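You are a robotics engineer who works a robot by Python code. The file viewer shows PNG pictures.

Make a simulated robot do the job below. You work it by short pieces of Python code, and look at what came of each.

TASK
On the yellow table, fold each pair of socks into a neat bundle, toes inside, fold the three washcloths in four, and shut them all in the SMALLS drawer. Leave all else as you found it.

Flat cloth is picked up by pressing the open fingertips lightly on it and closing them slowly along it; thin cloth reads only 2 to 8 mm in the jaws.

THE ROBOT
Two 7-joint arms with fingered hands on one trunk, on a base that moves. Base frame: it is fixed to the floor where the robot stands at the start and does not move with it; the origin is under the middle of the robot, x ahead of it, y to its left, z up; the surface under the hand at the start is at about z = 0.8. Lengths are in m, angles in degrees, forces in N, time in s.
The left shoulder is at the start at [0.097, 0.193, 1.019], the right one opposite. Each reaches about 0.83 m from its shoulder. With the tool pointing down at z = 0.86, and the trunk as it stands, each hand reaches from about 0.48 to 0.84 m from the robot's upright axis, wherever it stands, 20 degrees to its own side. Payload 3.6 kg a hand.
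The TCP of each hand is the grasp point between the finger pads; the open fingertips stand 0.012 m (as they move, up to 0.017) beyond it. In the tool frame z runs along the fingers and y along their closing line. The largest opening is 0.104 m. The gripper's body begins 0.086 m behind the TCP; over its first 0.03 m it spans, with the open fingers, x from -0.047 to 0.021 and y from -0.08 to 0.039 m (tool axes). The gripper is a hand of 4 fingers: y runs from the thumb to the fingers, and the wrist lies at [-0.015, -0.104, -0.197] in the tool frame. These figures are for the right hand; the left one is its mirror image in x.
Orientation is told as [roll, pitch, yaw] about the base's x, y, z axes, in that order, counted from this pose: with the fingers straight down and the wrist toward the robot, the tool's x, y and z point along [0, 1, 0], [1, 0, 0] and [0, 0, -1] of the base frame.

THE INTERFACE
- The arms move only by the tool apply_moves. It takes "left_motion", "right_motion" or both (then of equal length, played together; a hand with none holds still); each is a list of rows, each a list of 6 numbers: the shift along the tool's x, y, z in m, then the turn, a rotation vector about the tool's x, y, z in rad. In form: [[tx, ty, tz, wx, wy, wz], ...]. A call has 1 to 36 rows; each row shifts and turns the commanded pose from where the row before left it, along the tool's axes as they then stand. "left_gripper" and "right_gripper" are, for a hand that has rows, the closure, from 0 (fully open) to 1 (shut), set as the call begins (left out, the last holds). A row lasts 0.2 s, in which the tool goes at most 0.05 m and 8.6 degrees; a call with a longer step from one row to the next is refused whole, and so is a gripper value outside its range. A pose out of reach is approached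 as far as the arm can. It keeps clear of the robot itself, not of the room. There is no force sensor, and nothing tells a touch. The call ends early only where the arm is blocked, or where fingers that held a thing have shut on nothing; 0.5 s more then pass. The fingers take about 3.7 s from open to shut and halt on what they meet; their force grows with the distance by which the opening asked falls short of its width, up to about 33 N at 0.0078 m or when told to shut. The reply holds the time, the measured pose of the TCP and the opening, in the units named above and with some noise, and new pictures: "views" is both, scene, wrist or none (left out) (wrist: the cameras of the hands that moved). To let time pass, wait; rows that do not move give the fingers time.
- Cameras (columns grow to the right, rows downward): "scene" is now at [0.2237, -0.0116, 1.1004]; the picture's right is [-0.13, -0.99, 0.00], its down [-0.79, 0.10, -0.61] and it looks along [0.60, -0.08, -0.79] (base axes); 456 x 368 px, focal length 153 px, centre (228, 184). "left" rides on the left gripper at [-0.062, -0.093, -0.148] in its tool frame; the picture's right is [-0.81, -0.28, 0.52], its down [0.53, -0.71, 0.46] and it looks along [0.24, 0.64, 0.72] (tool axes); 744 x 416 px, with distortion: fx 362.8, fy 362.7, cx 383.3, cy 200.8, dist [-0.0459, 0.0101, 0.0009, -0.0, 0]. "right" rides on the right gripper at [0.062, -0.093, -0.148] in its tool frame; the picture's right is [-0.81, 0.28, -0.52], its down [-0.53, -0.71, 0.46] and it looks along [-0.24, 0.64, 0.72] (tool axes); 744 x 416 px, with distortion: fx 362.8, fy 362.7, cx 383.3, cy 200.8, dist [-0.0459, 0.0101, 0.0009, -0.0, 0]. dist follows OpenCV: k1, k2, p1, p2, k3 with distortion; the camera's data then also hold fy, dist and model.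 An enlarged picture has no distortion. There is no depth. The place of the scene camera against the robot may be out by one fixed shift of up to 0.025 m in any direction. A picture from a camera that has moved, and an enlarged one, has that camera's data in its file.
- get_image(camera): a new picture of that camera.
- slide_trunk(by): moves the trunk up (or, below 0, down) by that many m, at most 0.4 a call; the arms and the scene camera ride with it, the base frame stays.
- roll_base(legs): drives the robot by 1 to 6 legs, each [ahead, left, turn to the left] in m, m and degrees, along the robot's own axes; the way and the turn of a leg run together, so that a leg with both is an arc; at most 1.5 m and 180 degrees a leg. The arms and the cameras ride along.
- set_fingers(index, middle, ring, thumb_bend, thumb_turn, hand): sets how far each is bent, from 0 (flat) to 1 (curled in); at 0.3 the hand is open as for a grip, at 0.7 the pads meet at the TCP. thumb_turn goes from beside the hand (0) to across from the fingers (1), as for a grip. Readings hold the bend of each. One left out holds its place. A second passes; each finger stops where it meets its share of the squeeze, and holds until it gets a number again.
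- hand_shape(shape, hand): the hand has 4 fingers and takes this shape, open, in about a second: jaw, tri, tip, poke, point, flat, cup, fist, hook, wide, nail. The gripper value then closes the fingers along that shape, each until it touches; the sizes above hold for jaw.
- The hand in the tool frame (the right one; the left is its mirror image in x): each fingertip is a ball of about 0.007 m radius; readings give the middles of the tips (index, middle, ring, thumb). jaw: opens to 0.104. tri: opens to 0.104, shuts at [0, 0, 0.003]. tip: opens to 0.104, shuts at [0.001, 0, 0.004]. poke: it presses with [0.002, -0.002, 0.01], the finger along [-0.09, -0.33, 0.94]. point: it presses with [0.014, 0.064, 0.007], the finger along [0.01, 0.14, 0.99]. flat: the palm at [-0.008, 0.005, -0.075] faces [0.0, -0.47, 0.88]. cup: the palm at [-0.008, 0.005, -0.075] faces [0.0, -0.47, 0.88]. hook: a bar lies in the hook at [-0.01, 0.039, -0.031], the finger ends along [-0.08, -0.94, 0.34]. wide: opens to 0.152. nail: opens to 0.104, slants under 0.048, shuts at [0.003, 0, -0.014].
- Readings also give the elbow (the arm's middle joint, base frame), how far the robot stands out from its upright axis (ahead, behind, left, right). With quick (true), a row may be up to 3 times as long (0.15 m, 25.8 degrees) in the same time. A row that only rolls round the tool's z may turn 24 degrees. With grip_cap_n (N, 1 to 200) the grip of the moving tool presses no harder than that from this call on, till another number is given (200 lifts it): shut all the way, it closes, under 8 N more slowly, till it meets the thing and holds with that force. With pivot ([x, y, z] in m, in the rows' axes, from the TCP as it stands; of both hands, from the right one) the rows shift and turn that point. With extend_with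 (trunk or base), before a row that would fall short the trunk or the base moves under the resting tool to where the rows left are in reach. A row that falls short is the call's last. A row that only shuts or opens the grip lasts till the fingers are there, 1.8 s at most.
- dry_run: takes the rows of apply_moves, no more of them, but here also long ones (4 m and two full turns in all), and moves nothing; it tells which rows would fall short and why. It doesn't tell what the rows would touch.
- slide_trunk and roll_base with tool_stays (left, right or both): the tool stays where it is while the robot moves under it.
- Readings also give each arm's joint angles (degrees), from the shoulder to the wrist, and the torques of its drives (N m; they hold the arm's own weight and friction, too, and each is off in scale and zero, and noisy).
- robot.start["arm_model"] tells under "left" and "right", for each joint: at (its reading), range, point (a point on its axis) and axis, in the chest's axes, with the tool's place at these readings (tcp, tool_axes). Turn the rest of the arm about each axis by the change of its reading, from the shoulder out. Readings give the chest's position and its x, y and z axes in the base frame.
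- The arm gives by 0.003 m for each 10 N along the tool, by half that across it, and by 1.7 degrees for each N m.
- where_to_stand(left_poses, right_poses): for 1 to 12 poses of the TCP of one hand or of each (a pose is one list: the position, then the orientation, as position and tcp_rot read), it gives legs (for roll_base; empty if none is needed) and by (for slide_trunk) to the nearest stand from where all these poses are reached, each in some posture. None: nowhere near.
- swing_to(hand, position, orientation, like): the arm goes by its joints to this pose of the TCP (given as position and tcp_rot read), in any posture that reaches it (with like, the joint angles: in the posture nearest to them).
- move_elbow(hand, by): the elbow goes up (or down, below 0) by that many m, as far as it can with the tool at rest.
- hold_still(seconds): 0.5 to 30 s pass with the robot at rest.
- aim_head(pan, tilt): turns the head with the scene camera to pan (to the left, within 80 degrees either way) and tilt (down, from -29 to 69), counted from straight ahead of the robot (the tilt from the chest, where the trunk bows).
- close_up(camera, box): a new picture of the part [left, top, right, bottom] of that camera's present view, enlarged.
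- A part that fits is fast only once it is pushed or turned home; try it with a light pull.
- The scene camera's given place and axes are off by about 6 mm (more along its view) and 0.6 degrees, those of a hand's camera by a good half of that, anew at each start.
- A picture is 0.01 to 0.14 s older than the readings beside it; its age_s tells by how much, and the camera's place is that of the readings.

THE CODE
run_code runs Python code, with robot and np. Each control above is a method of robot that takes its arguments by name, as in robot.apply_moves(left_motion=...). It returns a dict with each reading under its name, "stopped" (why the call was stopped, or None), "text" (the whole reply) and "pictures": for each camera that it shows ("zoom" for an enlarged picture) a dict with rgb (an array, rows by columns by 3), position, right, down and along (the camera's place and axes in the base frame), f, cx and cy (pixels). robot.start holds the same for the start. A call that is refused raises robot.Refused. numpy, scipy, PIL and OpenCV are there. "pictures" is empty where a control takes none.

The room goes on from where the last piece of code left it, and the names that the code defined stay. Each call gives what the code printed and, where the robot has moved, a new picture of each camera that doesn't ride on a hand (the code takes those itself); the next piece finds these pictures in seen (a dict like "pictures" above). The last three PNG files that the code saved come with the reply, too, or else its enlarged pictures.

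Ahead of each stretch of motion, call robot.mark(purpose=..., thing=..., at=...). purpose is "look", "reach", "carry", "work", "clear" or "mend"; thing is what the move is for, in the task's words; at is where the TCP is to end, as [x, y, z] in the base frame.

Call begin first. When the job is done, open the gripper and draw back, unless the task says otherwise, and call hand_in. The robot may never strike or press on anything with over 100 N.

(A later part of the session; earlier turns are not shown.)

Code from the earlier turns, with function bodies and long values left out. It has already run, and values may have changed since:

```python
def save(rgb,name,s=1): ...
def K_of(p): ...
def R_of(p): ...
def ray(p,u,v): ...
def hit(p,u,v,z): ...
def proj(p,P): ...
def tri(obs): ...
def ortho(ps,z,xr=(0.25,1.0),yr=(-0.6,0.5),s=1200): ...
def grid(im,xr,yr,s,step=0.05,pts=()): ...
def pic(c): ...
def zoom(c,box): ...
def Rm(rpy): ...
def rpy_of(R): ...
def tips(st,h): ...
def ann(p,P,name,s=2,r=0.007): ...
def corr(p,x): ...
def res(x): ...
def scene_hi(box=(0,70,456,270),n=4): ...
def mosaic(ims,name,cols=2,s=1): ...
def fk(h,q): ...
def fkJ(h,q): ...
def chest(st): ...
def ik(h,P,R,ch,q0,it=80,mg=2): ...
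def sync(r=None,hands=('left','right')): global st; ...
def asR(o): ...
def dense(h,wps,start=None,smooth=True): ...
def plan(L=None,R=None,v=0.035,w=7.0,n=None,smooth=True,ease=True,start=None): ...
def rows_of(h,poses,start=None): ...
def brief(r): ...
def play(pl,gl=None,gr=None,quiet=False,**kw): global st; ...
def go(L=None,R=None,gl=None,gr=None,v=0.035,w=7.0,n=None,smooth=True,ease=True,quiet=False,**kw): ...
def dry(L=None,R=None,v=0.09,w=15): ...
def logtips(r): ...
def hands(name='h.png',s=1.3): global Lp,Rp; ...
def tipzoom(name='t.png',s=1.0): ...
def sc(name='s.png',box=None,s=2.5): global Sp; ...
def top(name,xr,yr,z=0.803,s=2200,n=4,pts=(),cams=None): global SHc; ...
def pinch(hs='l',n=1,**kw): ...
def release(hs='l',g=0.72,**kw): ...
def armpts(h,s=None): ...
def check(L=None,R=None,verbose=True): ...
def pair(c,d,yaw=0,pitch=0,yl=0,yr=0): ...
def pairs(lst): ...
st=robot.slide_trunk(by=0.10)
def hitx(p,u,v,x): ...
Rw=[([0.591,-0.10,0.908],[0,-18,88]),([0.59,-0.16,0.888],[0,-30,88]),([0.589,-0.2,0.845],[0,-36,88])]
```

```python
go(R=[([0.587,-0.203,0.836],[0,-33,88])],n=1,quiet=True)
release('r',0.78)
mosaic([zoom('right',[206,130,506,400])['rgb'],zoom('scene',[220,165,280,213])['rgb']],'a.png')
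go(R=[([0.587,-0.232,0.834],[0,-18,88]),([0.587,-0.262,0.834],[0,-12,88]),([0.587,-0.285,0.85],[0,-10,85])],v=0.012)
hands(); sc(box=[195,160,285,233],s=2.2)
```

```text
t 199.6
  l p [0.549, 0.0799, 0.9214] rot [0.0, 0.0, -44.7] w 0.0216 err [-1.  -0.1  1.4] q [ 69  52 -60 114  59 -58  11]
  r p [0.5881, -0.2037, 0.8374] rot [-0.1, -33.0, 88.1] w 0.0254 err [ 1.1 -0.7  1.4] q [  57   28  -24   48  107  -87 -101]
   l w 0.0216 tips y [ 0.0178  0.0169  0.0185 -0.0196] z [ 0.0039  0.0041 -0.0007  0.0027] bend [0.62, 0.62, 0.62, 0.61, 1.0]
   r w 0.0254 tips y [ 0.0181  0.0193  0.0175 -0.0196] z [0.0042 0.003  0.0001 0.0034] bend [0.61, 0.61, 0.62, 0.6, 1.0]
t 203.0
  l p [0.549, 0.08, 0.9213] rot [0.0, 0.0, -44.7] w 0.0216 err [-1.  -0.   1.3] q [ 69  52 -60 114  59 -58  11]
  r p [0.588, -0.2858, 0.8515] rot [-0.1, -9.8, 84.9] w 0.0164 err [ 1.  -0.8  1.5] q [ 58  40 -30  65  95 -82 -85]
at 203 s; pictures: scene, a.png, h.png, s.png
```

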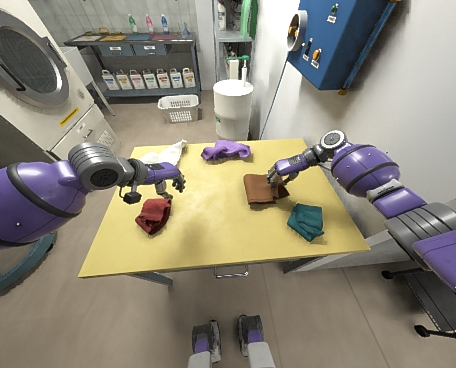

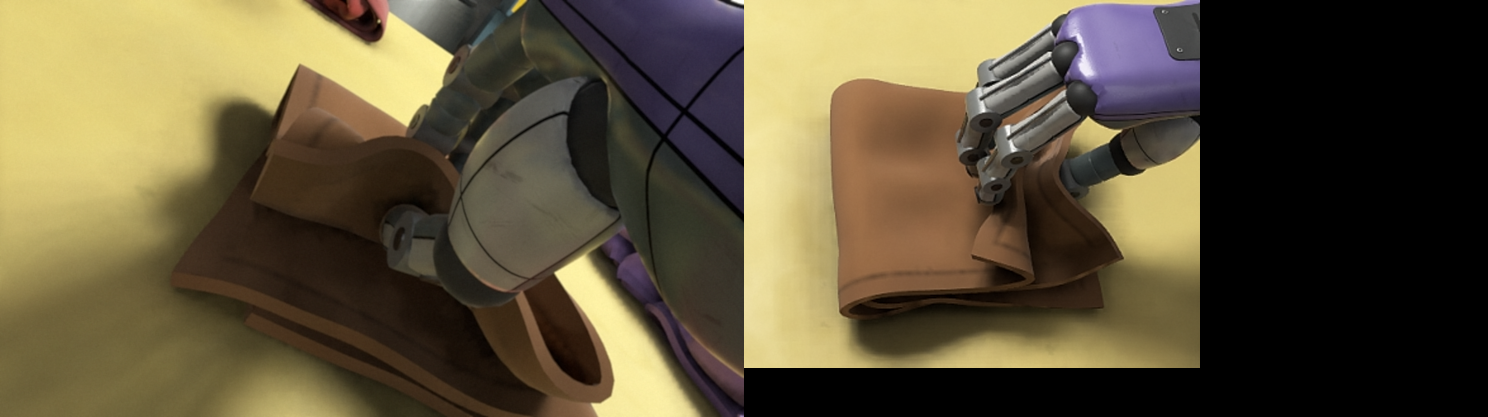

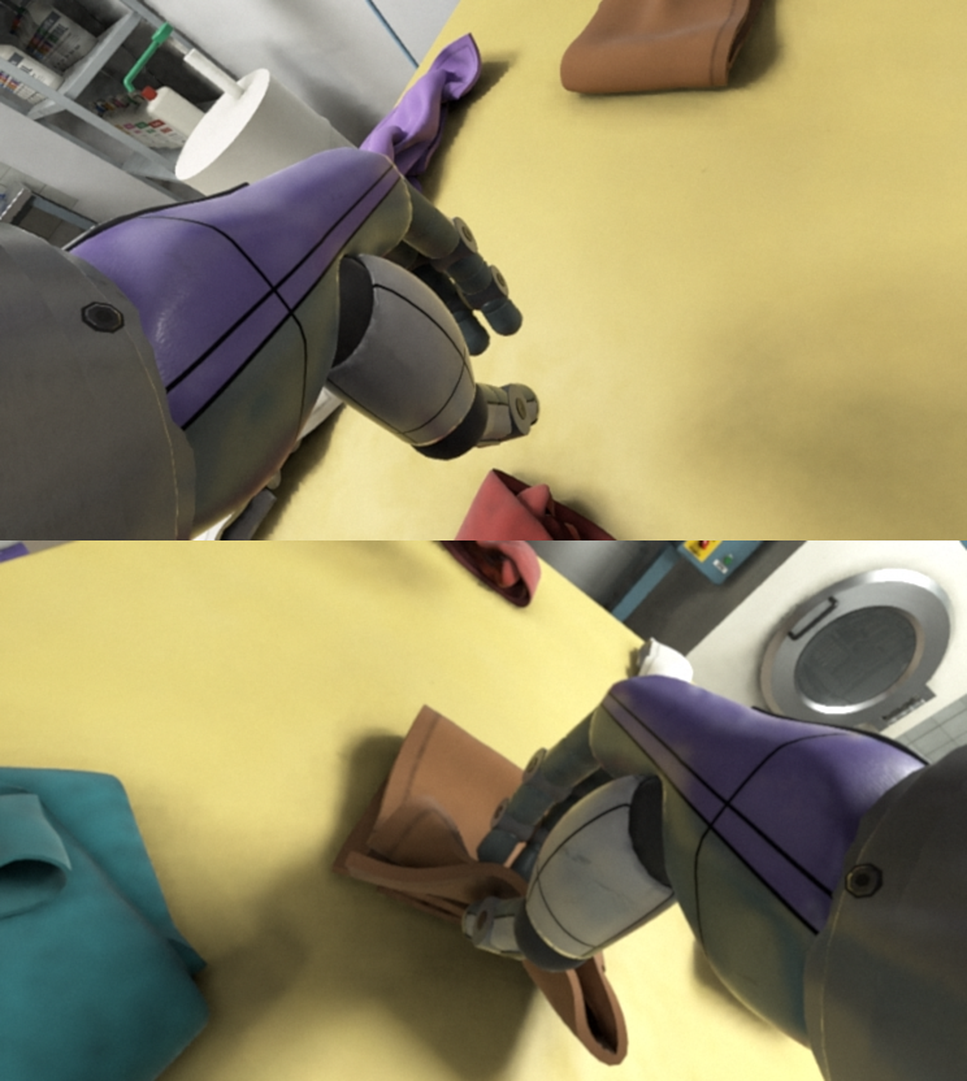

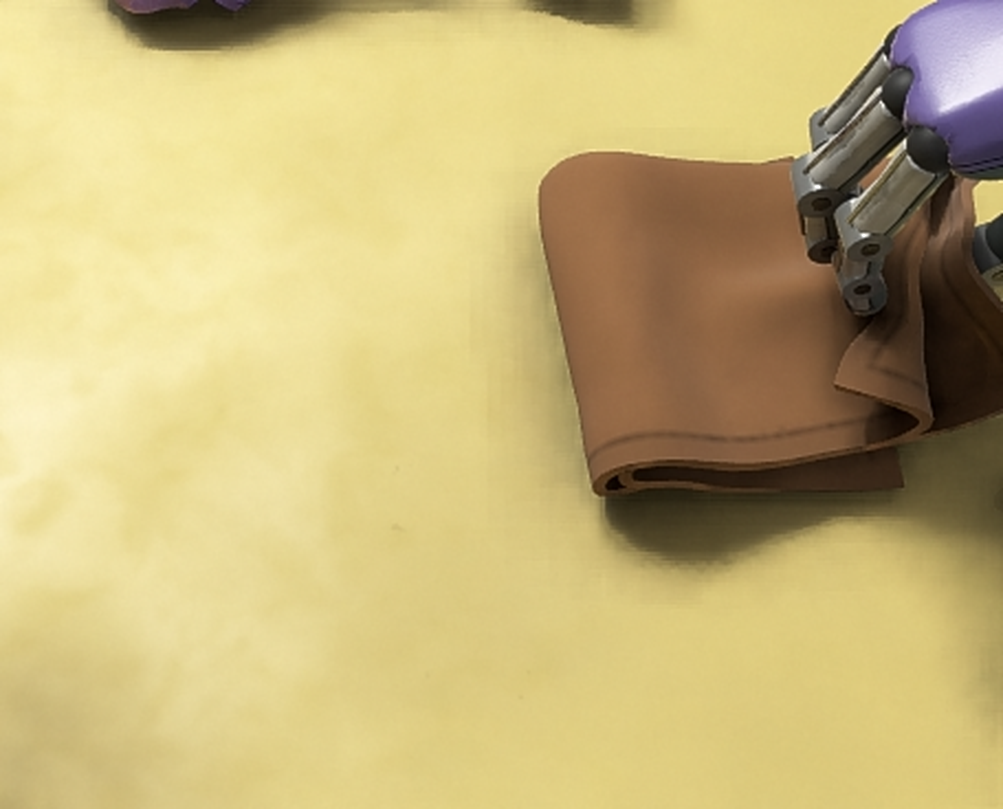

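```python
robot.mark(purpose='mend',thing='brown washcloth: bring the flap back to the middle fold',at=[0.587,-0.235,0.84])
pinch('r')
go(R=[([0.587,-0.245,0.872],[0,-15,88]),([0.587,-0.205,0.878],[0,-25,88])],v=0.016,quiet=True)
sc('a.png',box=[205,160,295,233],s=1.5)
print('lower end',hit(Sp,0,0,0.8))
go(R=[([0.587,-0.228,0.848],[0,-35,88])],v=0.014)
sc(box=[205,160,295,233],s=2.2); hands()
```

```text
t 203.6
  l p [0.549, 0.0799, 0.9213] rot [0.0, 0.0, -44.7] w 0.0216 err [-1.  -0.1  1.3] q [ 69  52 -60 114  59 -58  11]
  r p [0.588, -0.2859, 0.8515] rot [-0.1, -9.8, 85.0] w 0.0134 err [ 1.  -0.9  1.5] q [ 58  40 -30  64  95 -82 -85]
   l w 0.0216 tips y [ 0.0178  0.0169  0.0185 -0.0196] z [ 0.0039  0.0041 -0.0007  0.0027] bend [0.62, 0.62, 0.62, 0.61, 1.0]
   r w 0.0134 tips y [ 0.0118  0.0122  0.0098 -0.008 ] z [0.0035 0.0029 0.0001 0.0007] bend [0.67, 0.66, 0.68, 0.65, 1.0]
lower end [ 0.80864434 -0.00728644  0.8       ]
t 207.0
  l p [0.5491, 0.08, 0.9214] rot [0.0, 0.0, -44.7] w 0.0216 err [-0.9 -0.   1.4] q [ 69  52 -60 114  59 -58  11]
  r p [0.5879, -0.2284, 0.849] rot [-0.2, -35.0, 88.2] w 0.0126 err [ 0.9 -0.4  1. ] q [  59   29  -23   44  109  -91 -104]
at 207 s; pictures: scene, a.png, s.png, h.png
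```

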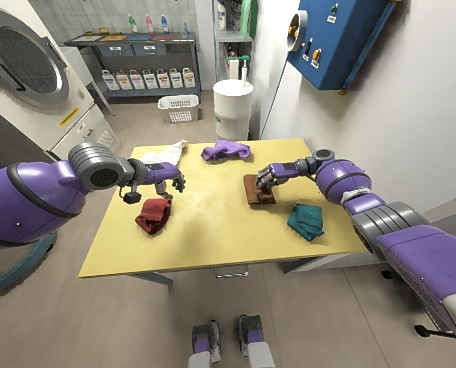

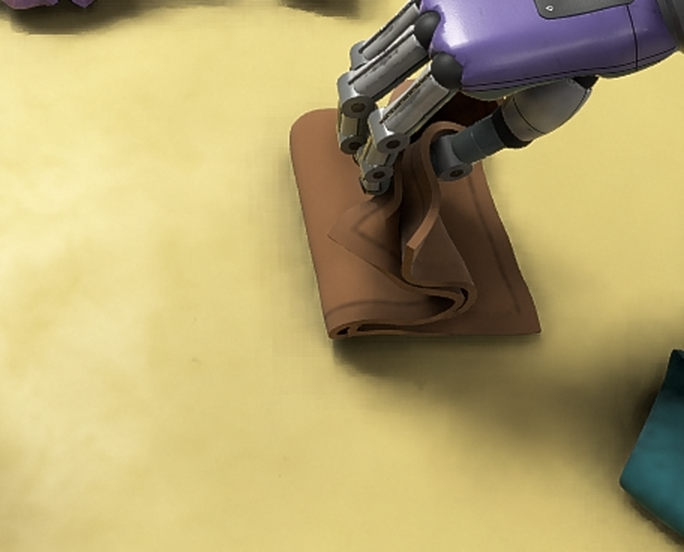

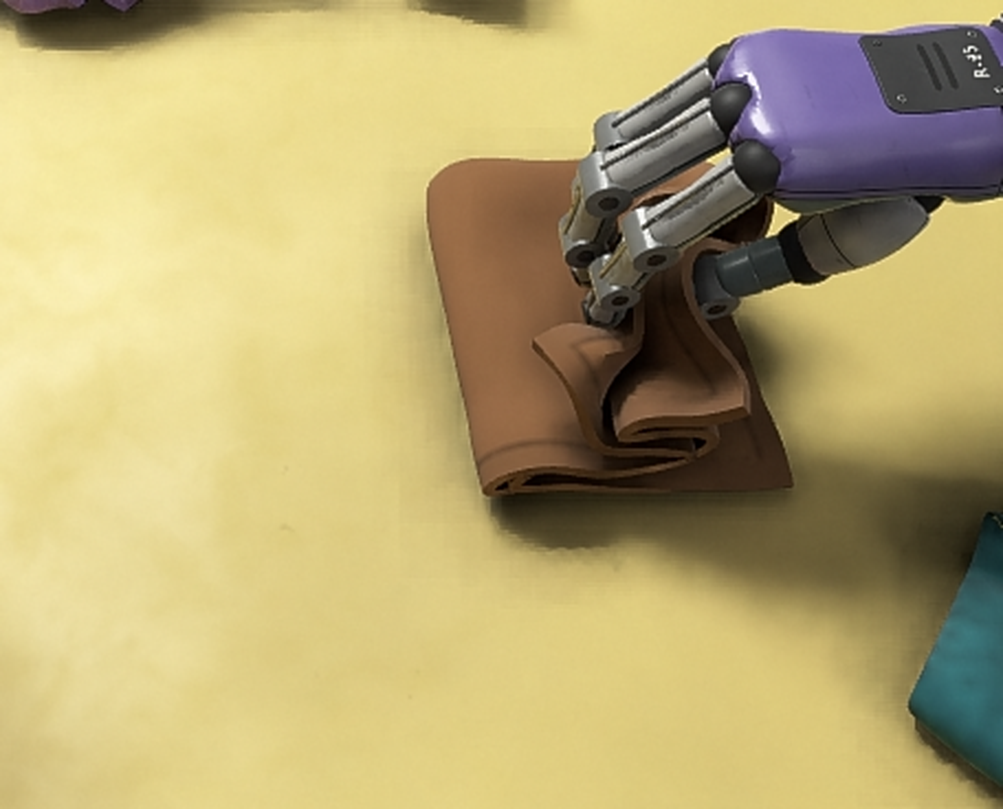

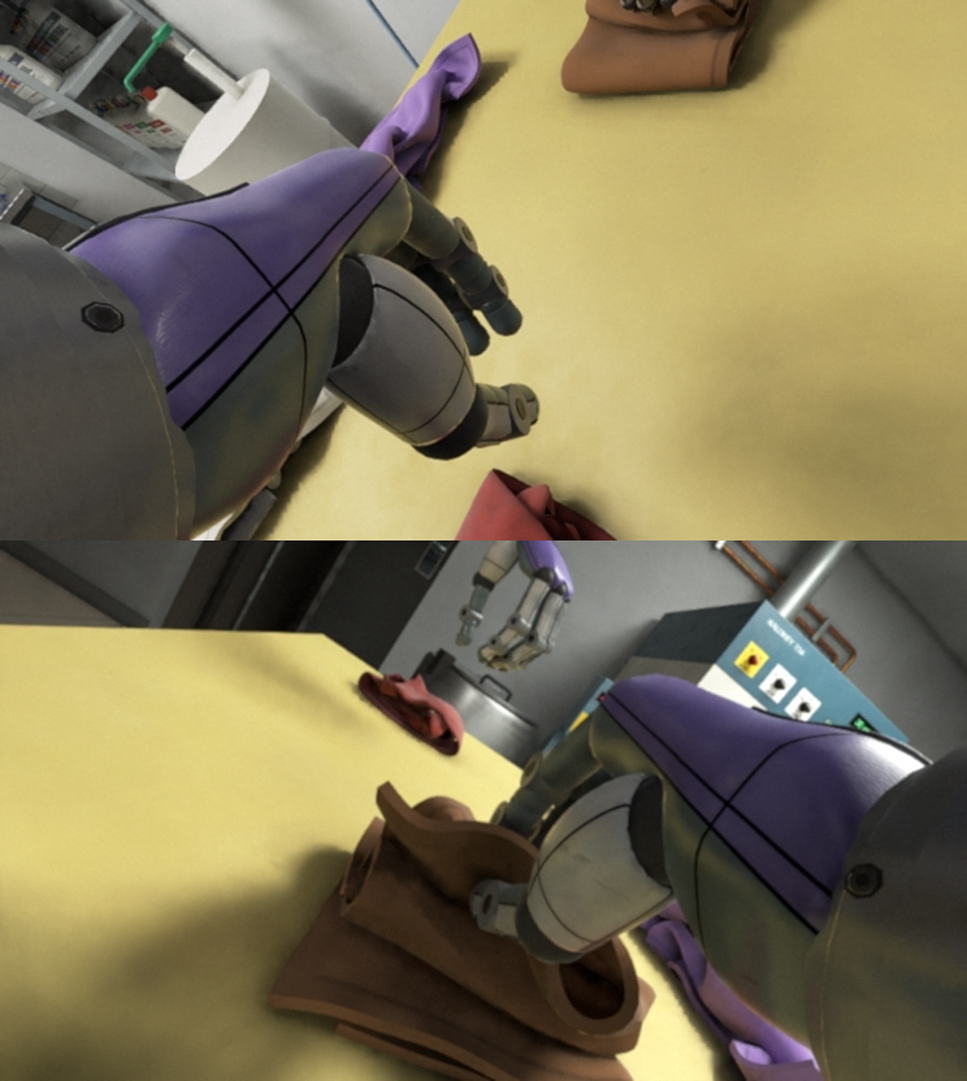

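```python
pinch('r',grip_cap_n=25); print(st['right_fingertips'],st['right_bend'])
tipzoom('a.png')
```

```text
t 207.7
  l p [0.549, 0.0799, 0.9213] rot [0.0, 0.0, -44.7] w 0.0216 err [-1.  -0.1  1.3] q [ 69  52 -60 114  59 -58  11]
  r p [0.5878, -0.2286, 0.8489] rot [-0.1, -34.9, 88.2] w 0.0101 err [ 0.8 -0.6  0.9] q [  59   29  -23   44  109  -91 -103]
   l w 0.0216 tips y [ 0.0178  0.0169  0.0185 -0.0196] z [ 0.0039  0.0041 -0.0007  0.0027] bend [0.62, 0.62, 0.62, 0.61, 1.0]
   r w 0.0101 tips y [ 0.0131  0.0134  0.0085 -0.0047] z [0.0033 0.0041 0.0005 0.0003] bend [0.66, 0.65, 0.69, 0.68, 1.0]
[[0.0055, 0.0131, 0.0033], [-0.0109, 0.0134, 0.0041], [-0.0268, 0.0085, 0.0005], [0.0009, -0.0047, 0.0003]] [0.66, 0.65, 0.69, 0.68, 1.0]
at 208 s; pictures: scene, a.png
```

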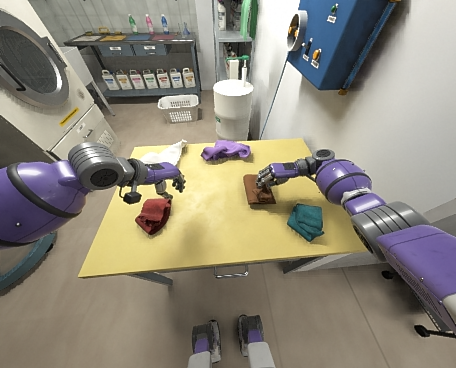

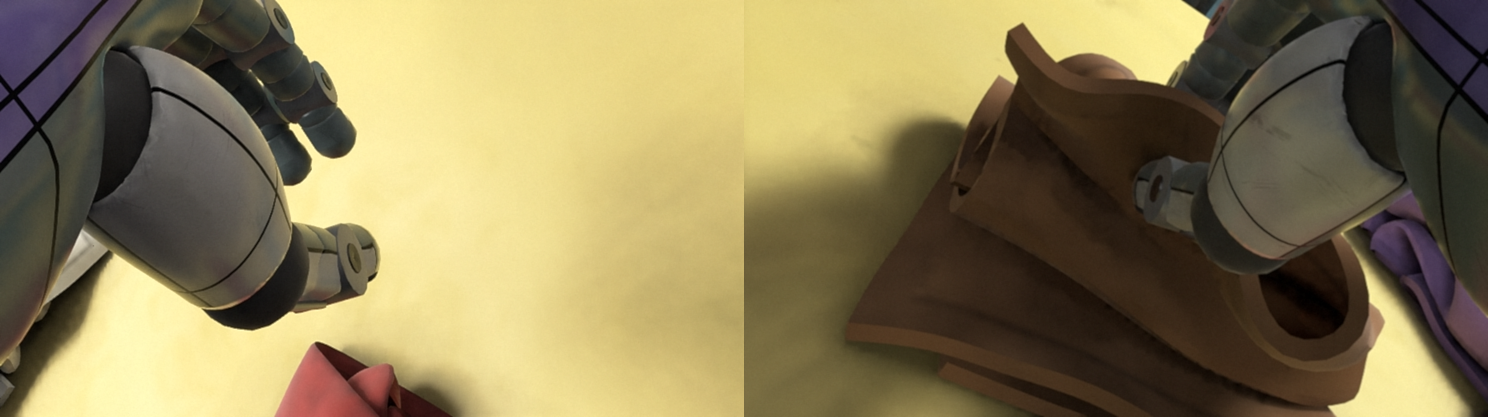

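```python
go(R=[([0.588,-0.20,0.90],[0,-25,88]),([0.59,-0.165,0.94],[0,-15,88])],v=0.02,quiet=True)
sc('a.png',box=[195,145,295,226],s=1.6)
go(R=[([0.591,-0.125,0.93],[0,-10,88]),([0.591,-0.10,0.905],[0,-10,88])],v=0.016); logtips(st)
sc(box=[195,145,295,226],s=2.2); hands()
```

```text
t 212.0
  l p [0.5489, 0.0797, 0.9211] rot [0.0, 0.0, -44.7] w 0.0216 err [-1.1 -0.3  1.1] q [ 69  52 -60 114  59 -58  11]
  r p [0.5922, -0.1005, 0.9061] rot [-0.2, -9.8, 88.2] w 0.0066 err [ 1.2 -0.5  1.1] q [ 64  28 -40  81  85 -76 -59]
   l w 0.0216 tips y [ 0.0178  0.0169  0.0185 -0.0196] z [ 0.0039  0.0041 -0.0007  0.0027] bend [0.62, 0.62, 0.62, 0.61, 1.0]
   r w 0.0066 tips y [ 0.0109  0.0113  0.0062 -0.0072] z [0.0038 0.0035 0.0011 0.001 ] bend [0.67, 0.67, 0.7, 0.68, 1.0]
at 212 s; pictures: scene, a.png, s.png, h.png
```

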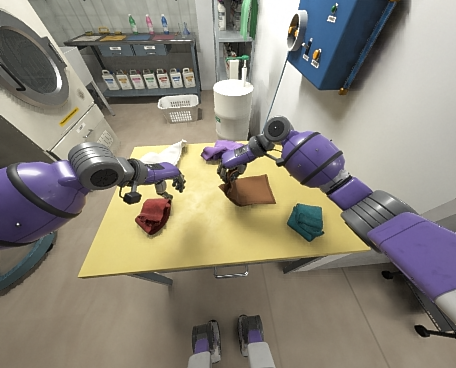

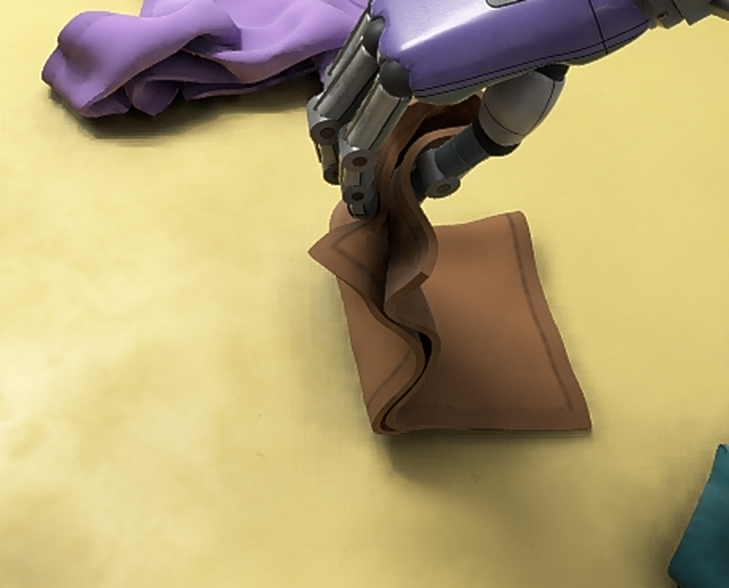

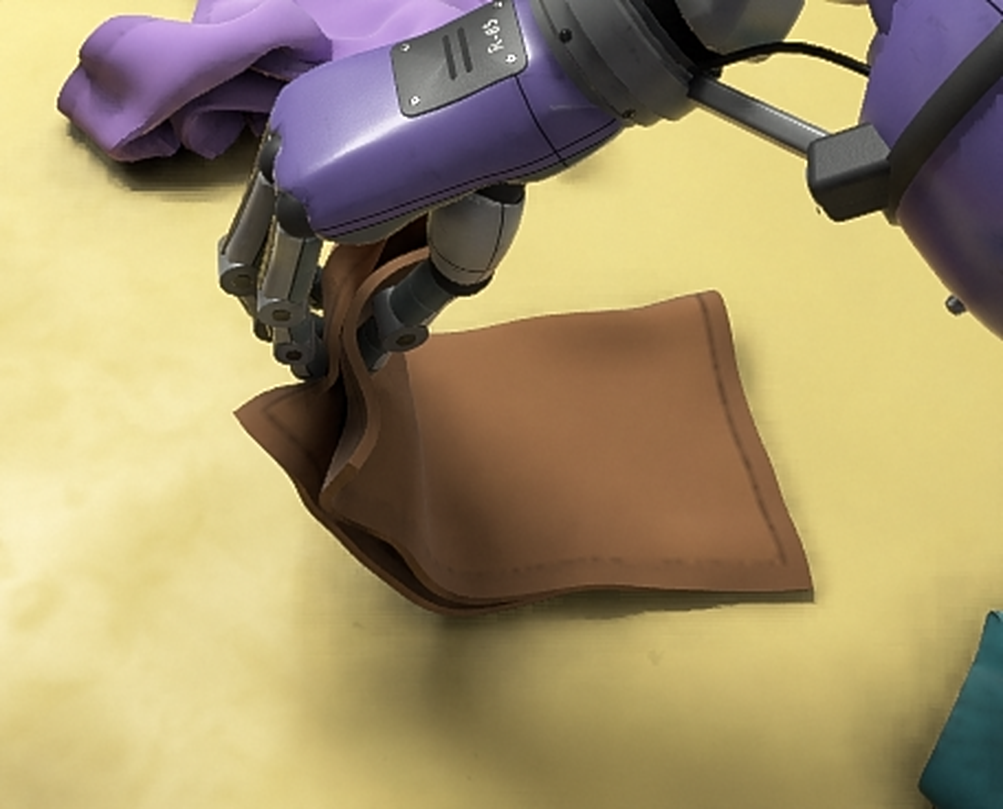

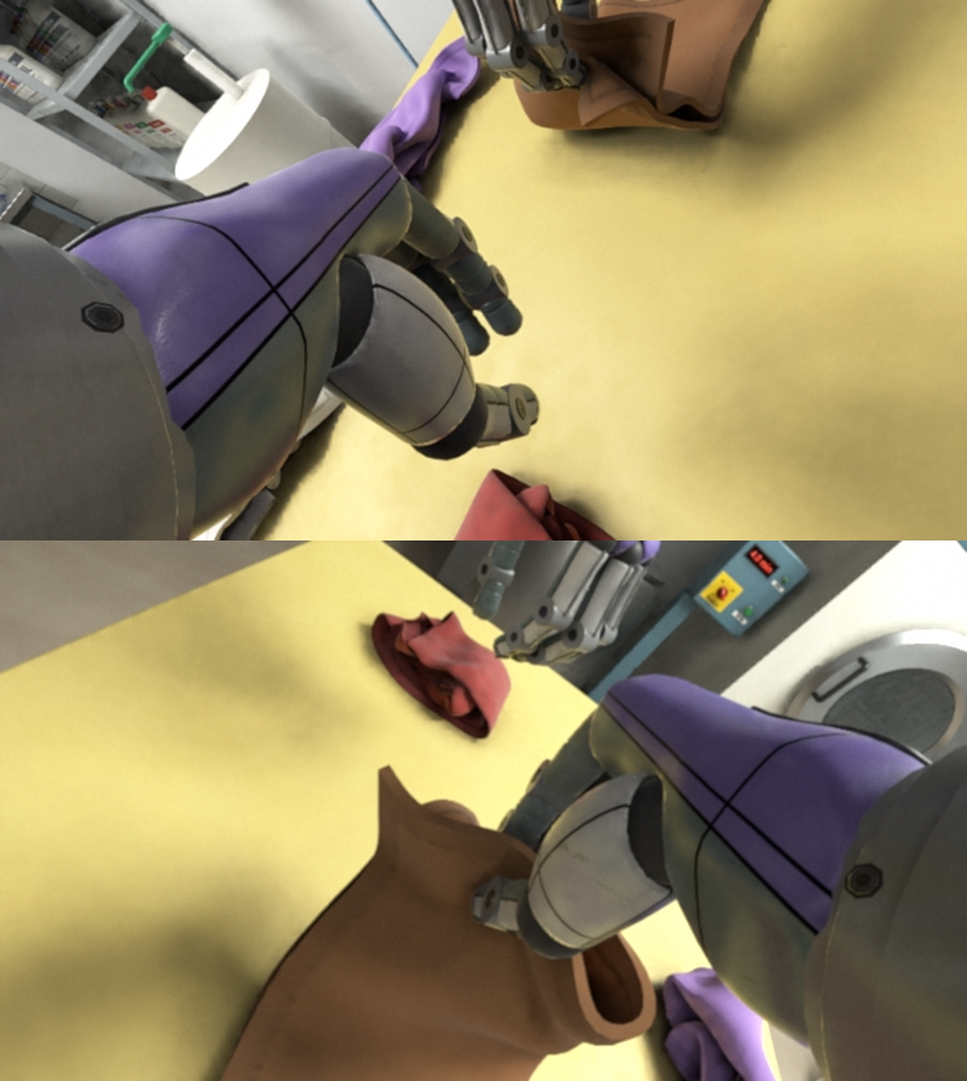

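```python
robot.mark(purpose='work',thing='brown washcloth: second fold',at=[0.589,-0.24,0.84])
print('right corner',hit(Sp,812/2.2,590/2.2,0.807),hit(Sp,718/2.2,292/2.2,0.807))
Rw=[([0.591,-0.145,0.912],[0,-18,88]),([0.59,-0.2,0.888],[0,-30,88]),([0.589,-0.238,0.845],[0,-36,88])]
check(R=Rw)
go(R=Rw,L=[[0.555,0.06,0.92],[0.565,0.02,0.915],([0.575,-0.03,0.905],[0,0,-30])],v=0.018); logtips(st)
hands(); sc(box=[205,160,295,233],s=2.2)
```

```text
right corner [ 0.52483775 -0.27545134  0.807     ] [ 0.67683707 -0.28028056  0.807     ]
right clear: wall 0.076 box 0.093 table 0.073 ikerr 0.0003 q [  61   29  -24   38  111  -93 -107] elbow [ 0.33 -0.37  1.04]
t 215.0
  l p [0.5743, -0.0309, 0.9058] rot [-0.3, 0.2, -30.0] w 0.0216 err [-0.7 -0.9  0.8] q [ 70  30 -64 107  36 -71  37]
  r p [0.5904, -0.2386, 0.8456] rot [-0.1, -35.8, 88.1] w 0.0053 err [ 1.4 -0.6  0.6] q [  62   28  -23   37  109  -93 -107]
   l w 0.0216 tips y [ 0.0178  0.0169  0.0185 -0.0196] z [ 0.0039  0.0041 -0.0007  0.0027] bend [0.62, 0.62, 0.62, 0.61, 1.0]
   r w 0.0053 tips y [ 0.0124  0.0116  0.0062 -0.0046] z [0.0033 0.005  0.0011 0.0008] bend [0.65, 0.66, 0.7, 0.69, 1.0]
at 215 s; pictures: scene, h.png, s.png
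```

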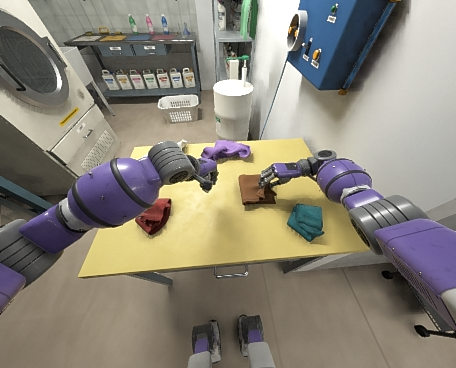

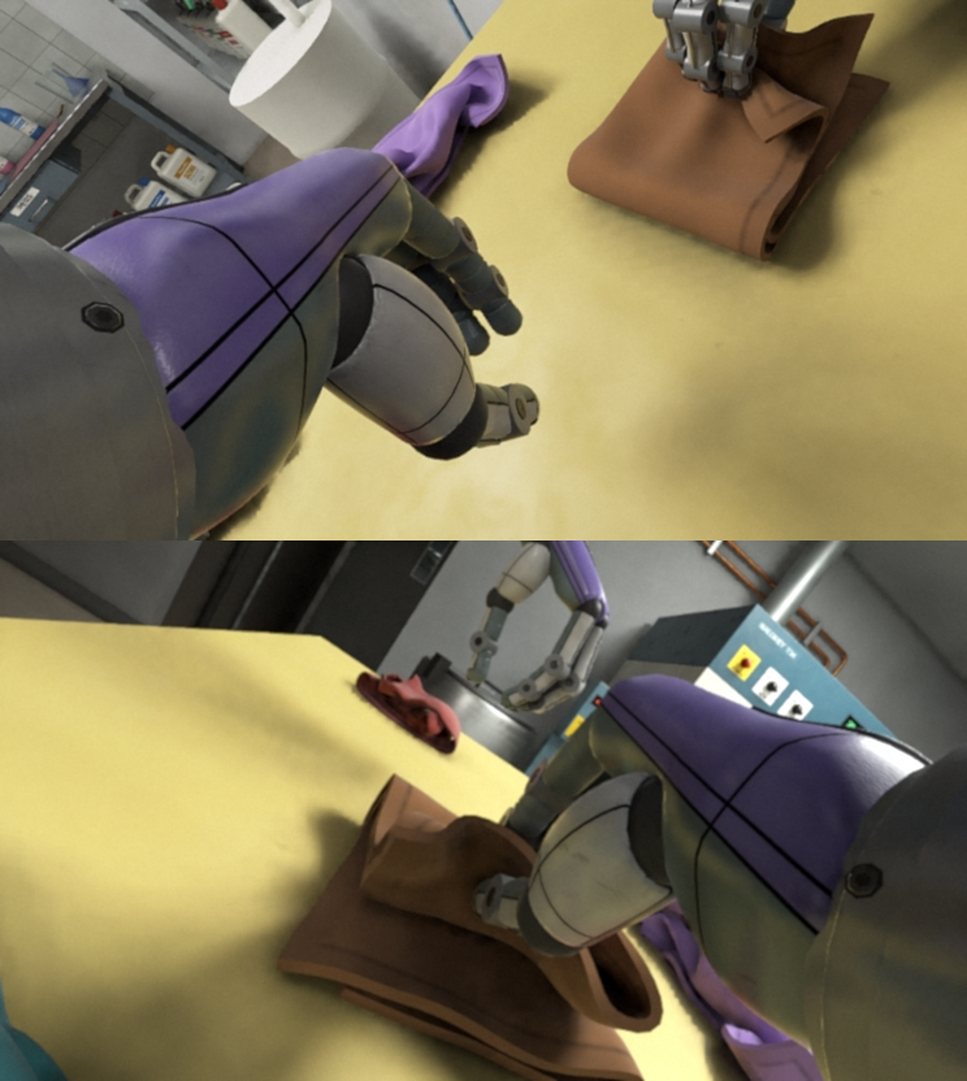

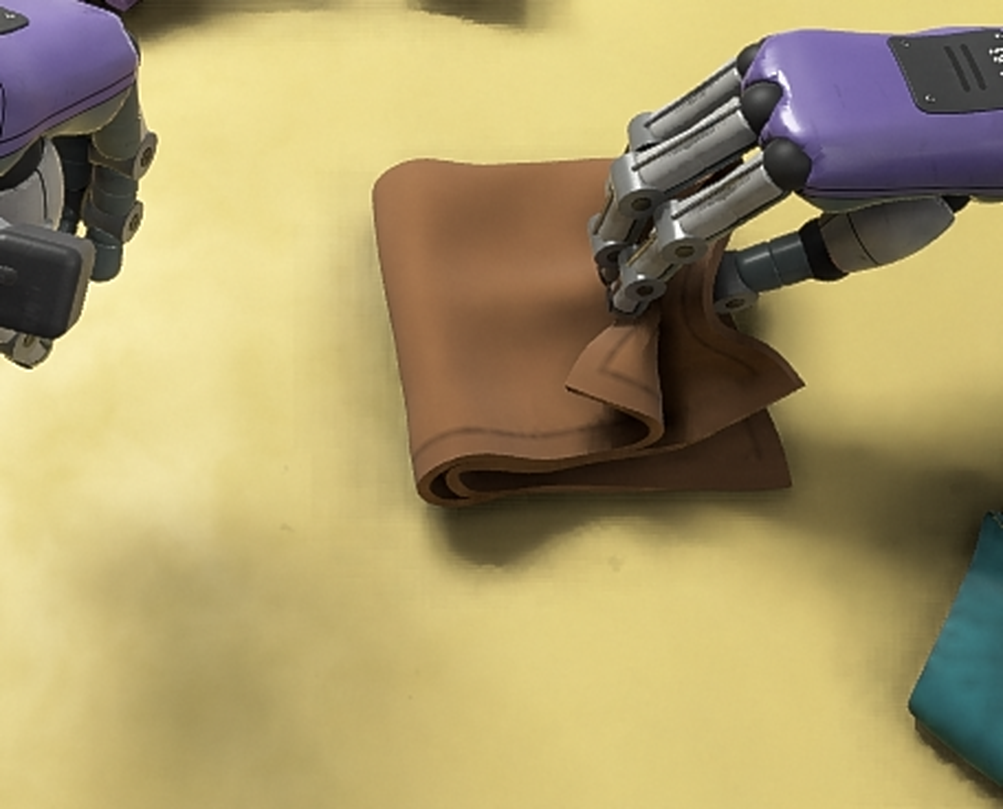

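```python
robot.mark(purpose='work',thing='brown washcloth: hold the fold and smooth the end',at=[0.59,-0.163,0.826])
Lw=[([0.588,-0.14,0.88],[0,0,-5]),[0.59,-0.163,0.85],[0.59,-0.163,0.825]]
dry(L=Lw)
go(L=Lw,gl=0.55,v=0.025); logtips(st)
go(R=[([0.589,-0.247,0.842],[0,-24,88])],n=2,quiet=True)
release('r',0.6)
mosaic([zoom('right',[206,130,506,400])['rgb'],zoom('left',[400,100,744,350])['rgb']],'a.png')
go(R=[([0.587,-0.28,0.836],[0,-8,88]),([0.587,-0.315,0.834],[0,0,86]),([0.587,-0.335,0.86],[0,0,80])],v=0.012); logtips(st)
hands(); sc(box=[205,160,295,233],s=2.2)
```

```text
3 rows: every row is in reach
left fingertips at the last pose, as now bent (base frame): [[0.607, -0.172, 0.823], [0.608, -0.155, 0.823], [0.61, -0.138, 0.827], [0.571, -0.161, 0.824]]
t 217.2
  l p [0.5895, -0.164, 0.8281] rot [-0.3, 0.0, -4.9] w 0.0453 err [-0.5 -1.   3.1] q [ 67   0 -72  77  10 -77  66]
  r p [0.5903, -0.2383, 0.8462] rot [-0.2, -36.1, 88.2] w 0.0053 err [ 1.3 -0.3  1.2] q [  62   28  -23   36  109  -93 -107]
   l w 0.0453 tips y [ 0.0301  0.0312  0.0298 -0.0314] z [ 0.0042  0.0038 -0.0002  0.003 ] bend [0.52, 0.52, 0.52, 0.55, 1.0]
   r w 0.0053 tips y [ 0.0124  0.0116  0.0062 -0.0046] z [0.0033 0.005  0.0011 0.0008] bend [0.65, 0.66, 0.7, 0.69, 1.0]
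t 219.3
  l p [0.5894, -0.1639, 0.8276] rot [-0.3, 0.1, -4.9] w 0.0476 err [-0.6 -0.9  2.6] q [ 67   0 -72  77  10 -77  66]
  r p [0.5899, -0.2478, 0.8428] rot [-0.4, -24.2, 88.4] w 0.0416 err [ 0.9 -0.8  0.8] q [ 59  34 -29  52 105 -86 -98]
   l w 0.0476 tips y [ 0.0299  0.0312  0.0298 -0.032 ] z [ 0.0039  0.0038 -0.0002  0.0024] bend [0.52, 0.52, 0.52, 0.51, 1.0]
   r w 0.0416 tips y [ 0.0278  0.0283  0.0288 -0.0289] z [0.0043 0.004  0.0003 0.0033] bend [0.54, 0.54, 0.54, 0.54, 1.0]
t 221.9
  l p [0.5894, -0.1638, 0.8276] rot [-0.3, 0.1, -4.9] w 0.0456 err [-0.6 -0.8  2.6] q [ 67   0 -72  77  10 -77  66]
  r p [0.588, -0.3359, 0.8612] rot [0.2, 0.0, 80.1] w 0.0414 err [ 1.  -0.9  1.2] q [ 60  46 -33  68  90 -81 -77]
   l w 0.0456 tips y [ 0.0305  0.0312  0.0298 -0.0308] z [ 0.0041  0.0038 -0.0002  0.0035] bend [0.52, 0.52, 0.52, 0.54, 1.0]
   r w 0.0414 tips y [ 0.0278  0.0283  0.0288 -0.0289] z [0.0043 0.004  0.0003 0.0033] bend [0.54, 0.54, 0.54, 0.54, 1.0]
at 222 s; pictures: scene, a.png, h.png, s.png
```

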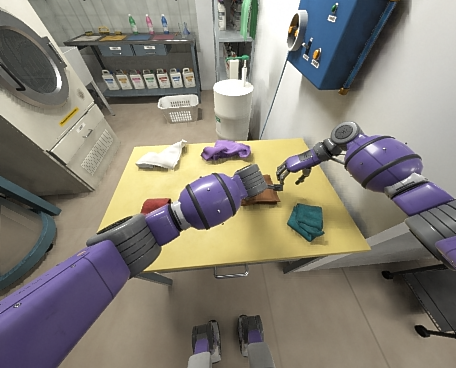

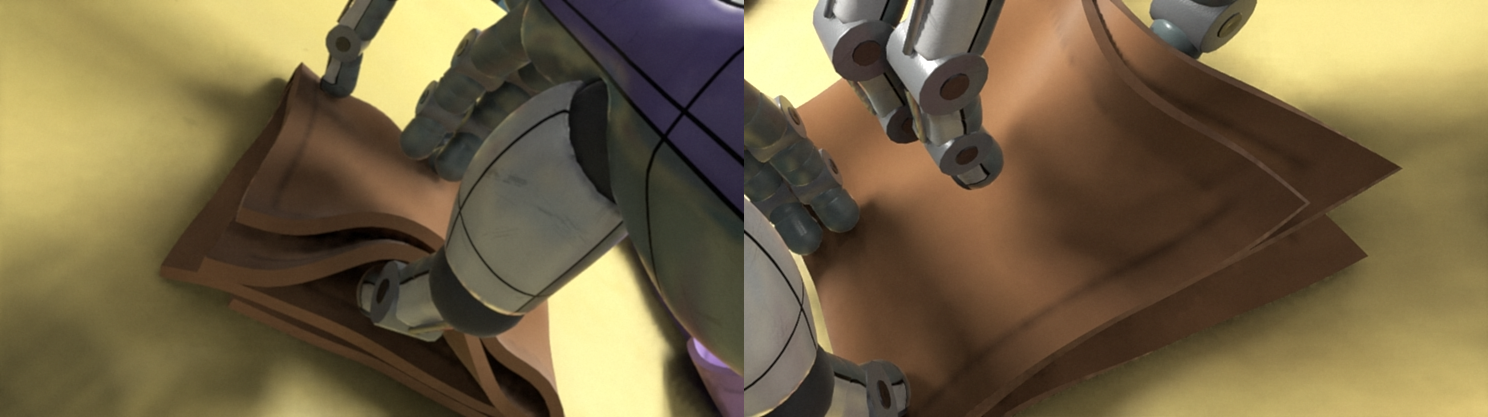

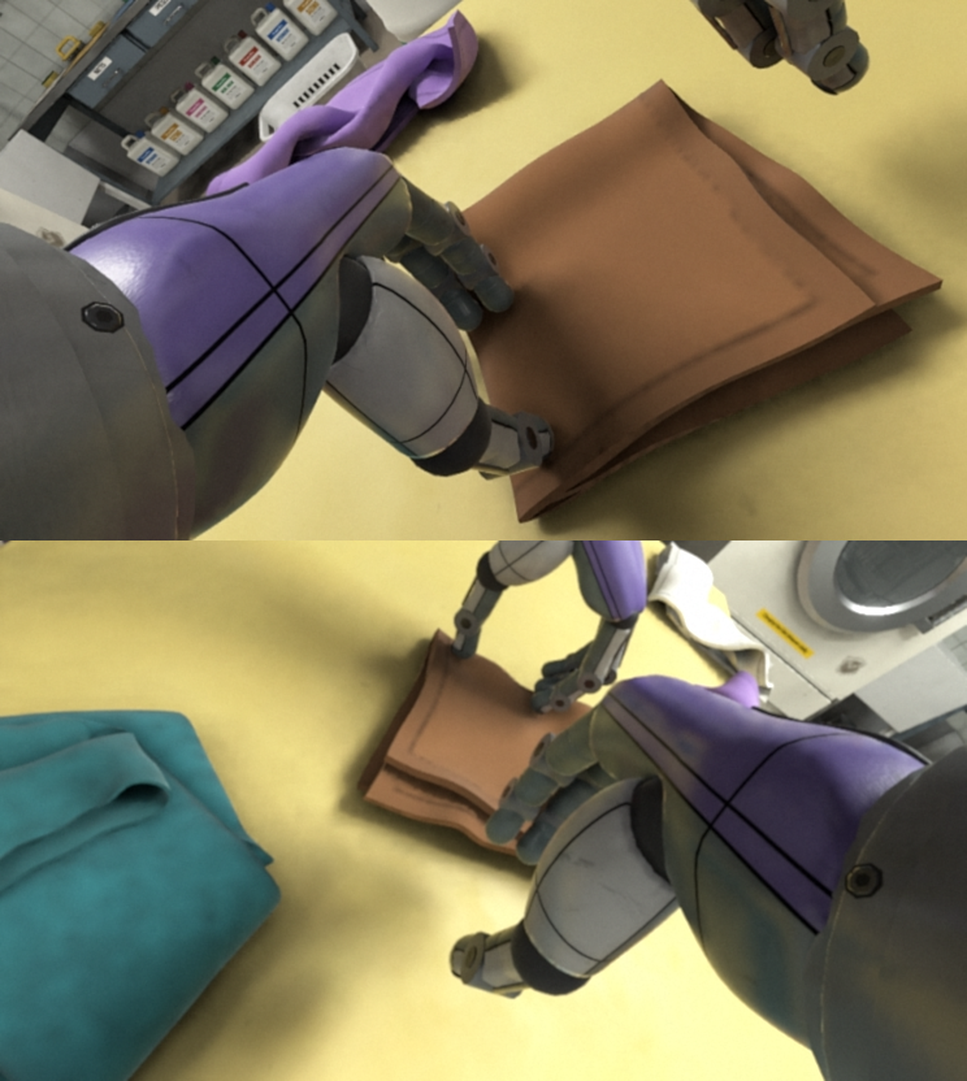

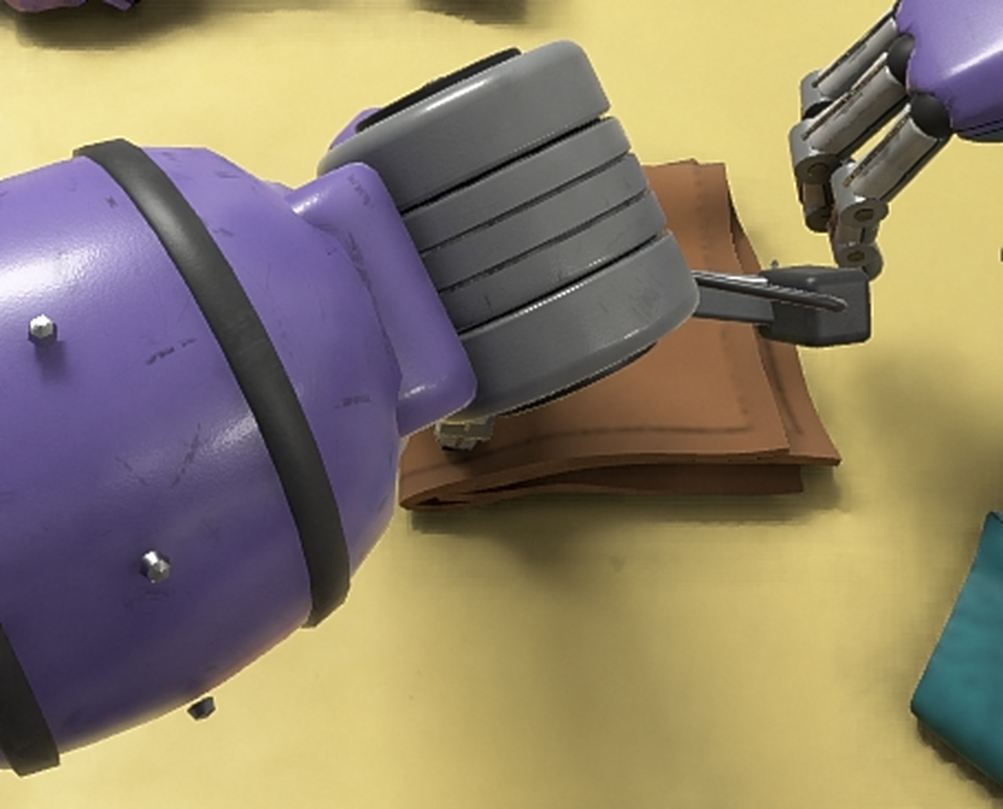

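```python
robot.mark(purpose='carry',thing='folded brown washcloth: slide aside',at=[0.425,0.05,0.826])
Lw=[[0.55,-0.10,0.826],([0.425,0.05,0.826],[0,0,-8])]; Rw=[[0.59,-0.33,0.89],([0.62,-0.28,0.93],[0,0,30])]
dry(L=Lw,R=Rw); check(L=Lw,R=Rw)
go(L=Lw,R=Rw,v=0.025)
robot.mark(purpose='clear',thing='folded brown washcloth',at=[0.58,0.16,0.93])
go(L=[[0.426,0.052,0.865],[0.48,0.10,0.915],([0.60,0.15,0.93],[0,0,-25])],v=0.03)
sc(s=2.5); top('o.png',(0.33,1.0),(-0.35,0.38),z=0.815,s=1600); hands()
```

```text
4 rows: every row is in reach
left fingertips at the last pose, as now bent (base frame): [[0.453, 0.039, 0.823], [0.456, 0.055, 0.823], [0.459, 0.072, 0.827], [0.393, 0.053, 0.824]]
right fingertips at the last pose, as now bent (base frame): [[0.642, -0.261, 0.927], [0.651, -0.276, 0.928], [0.66, -0.29, 0.932], [0.596, -0.295, 0.928]]
left clear: wall 0.375 box 0.316 table 0.138 ikerr 0.0000 q [ 49  47 -75 132   3 -80  73] elbow [0.25 0.36 1.03]
right clear: wall 0.052 box 0.105 table 0.199 ikerr 0.0000 q [ 56  49 -32  99  59 -67  -1] elbow [ 0.28 -0.46  1.07]
t 224.8
  l p [0.4232, 0.0483, 0.8277] rot [-0.3, -0.1, -8.1] w 0.0479 err [-1.8 -1.7  1.7] q [ 48  46 -74 133   3 -80  72]
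  r p [0.6214, -0.2802, 0.9319] rot [0.1, -0.2, 30.1] w 0.0414 err [ 1.4 -0.2  1.9] q [ 56  48 -31  99  59 -67  -2]
t 227.2
  l p [0.5987, 0.1494, 0.9308] rot [-0.2, -0.2, -24.8] w 0.0479 err [-1.3 -0.6  0.8] q [ 73  56 -62 108  54 -57  26]
  r p [0.6214, -0.2803, 0.9315] rot [0.1, -0.2, 30.2] w 0.0414 err [ 1.4 -0.3  1.5] q [ 56  49 -32  99  60 -66  -2]
at 227 s; pictures: scene, s.png, o.png, h.png
```

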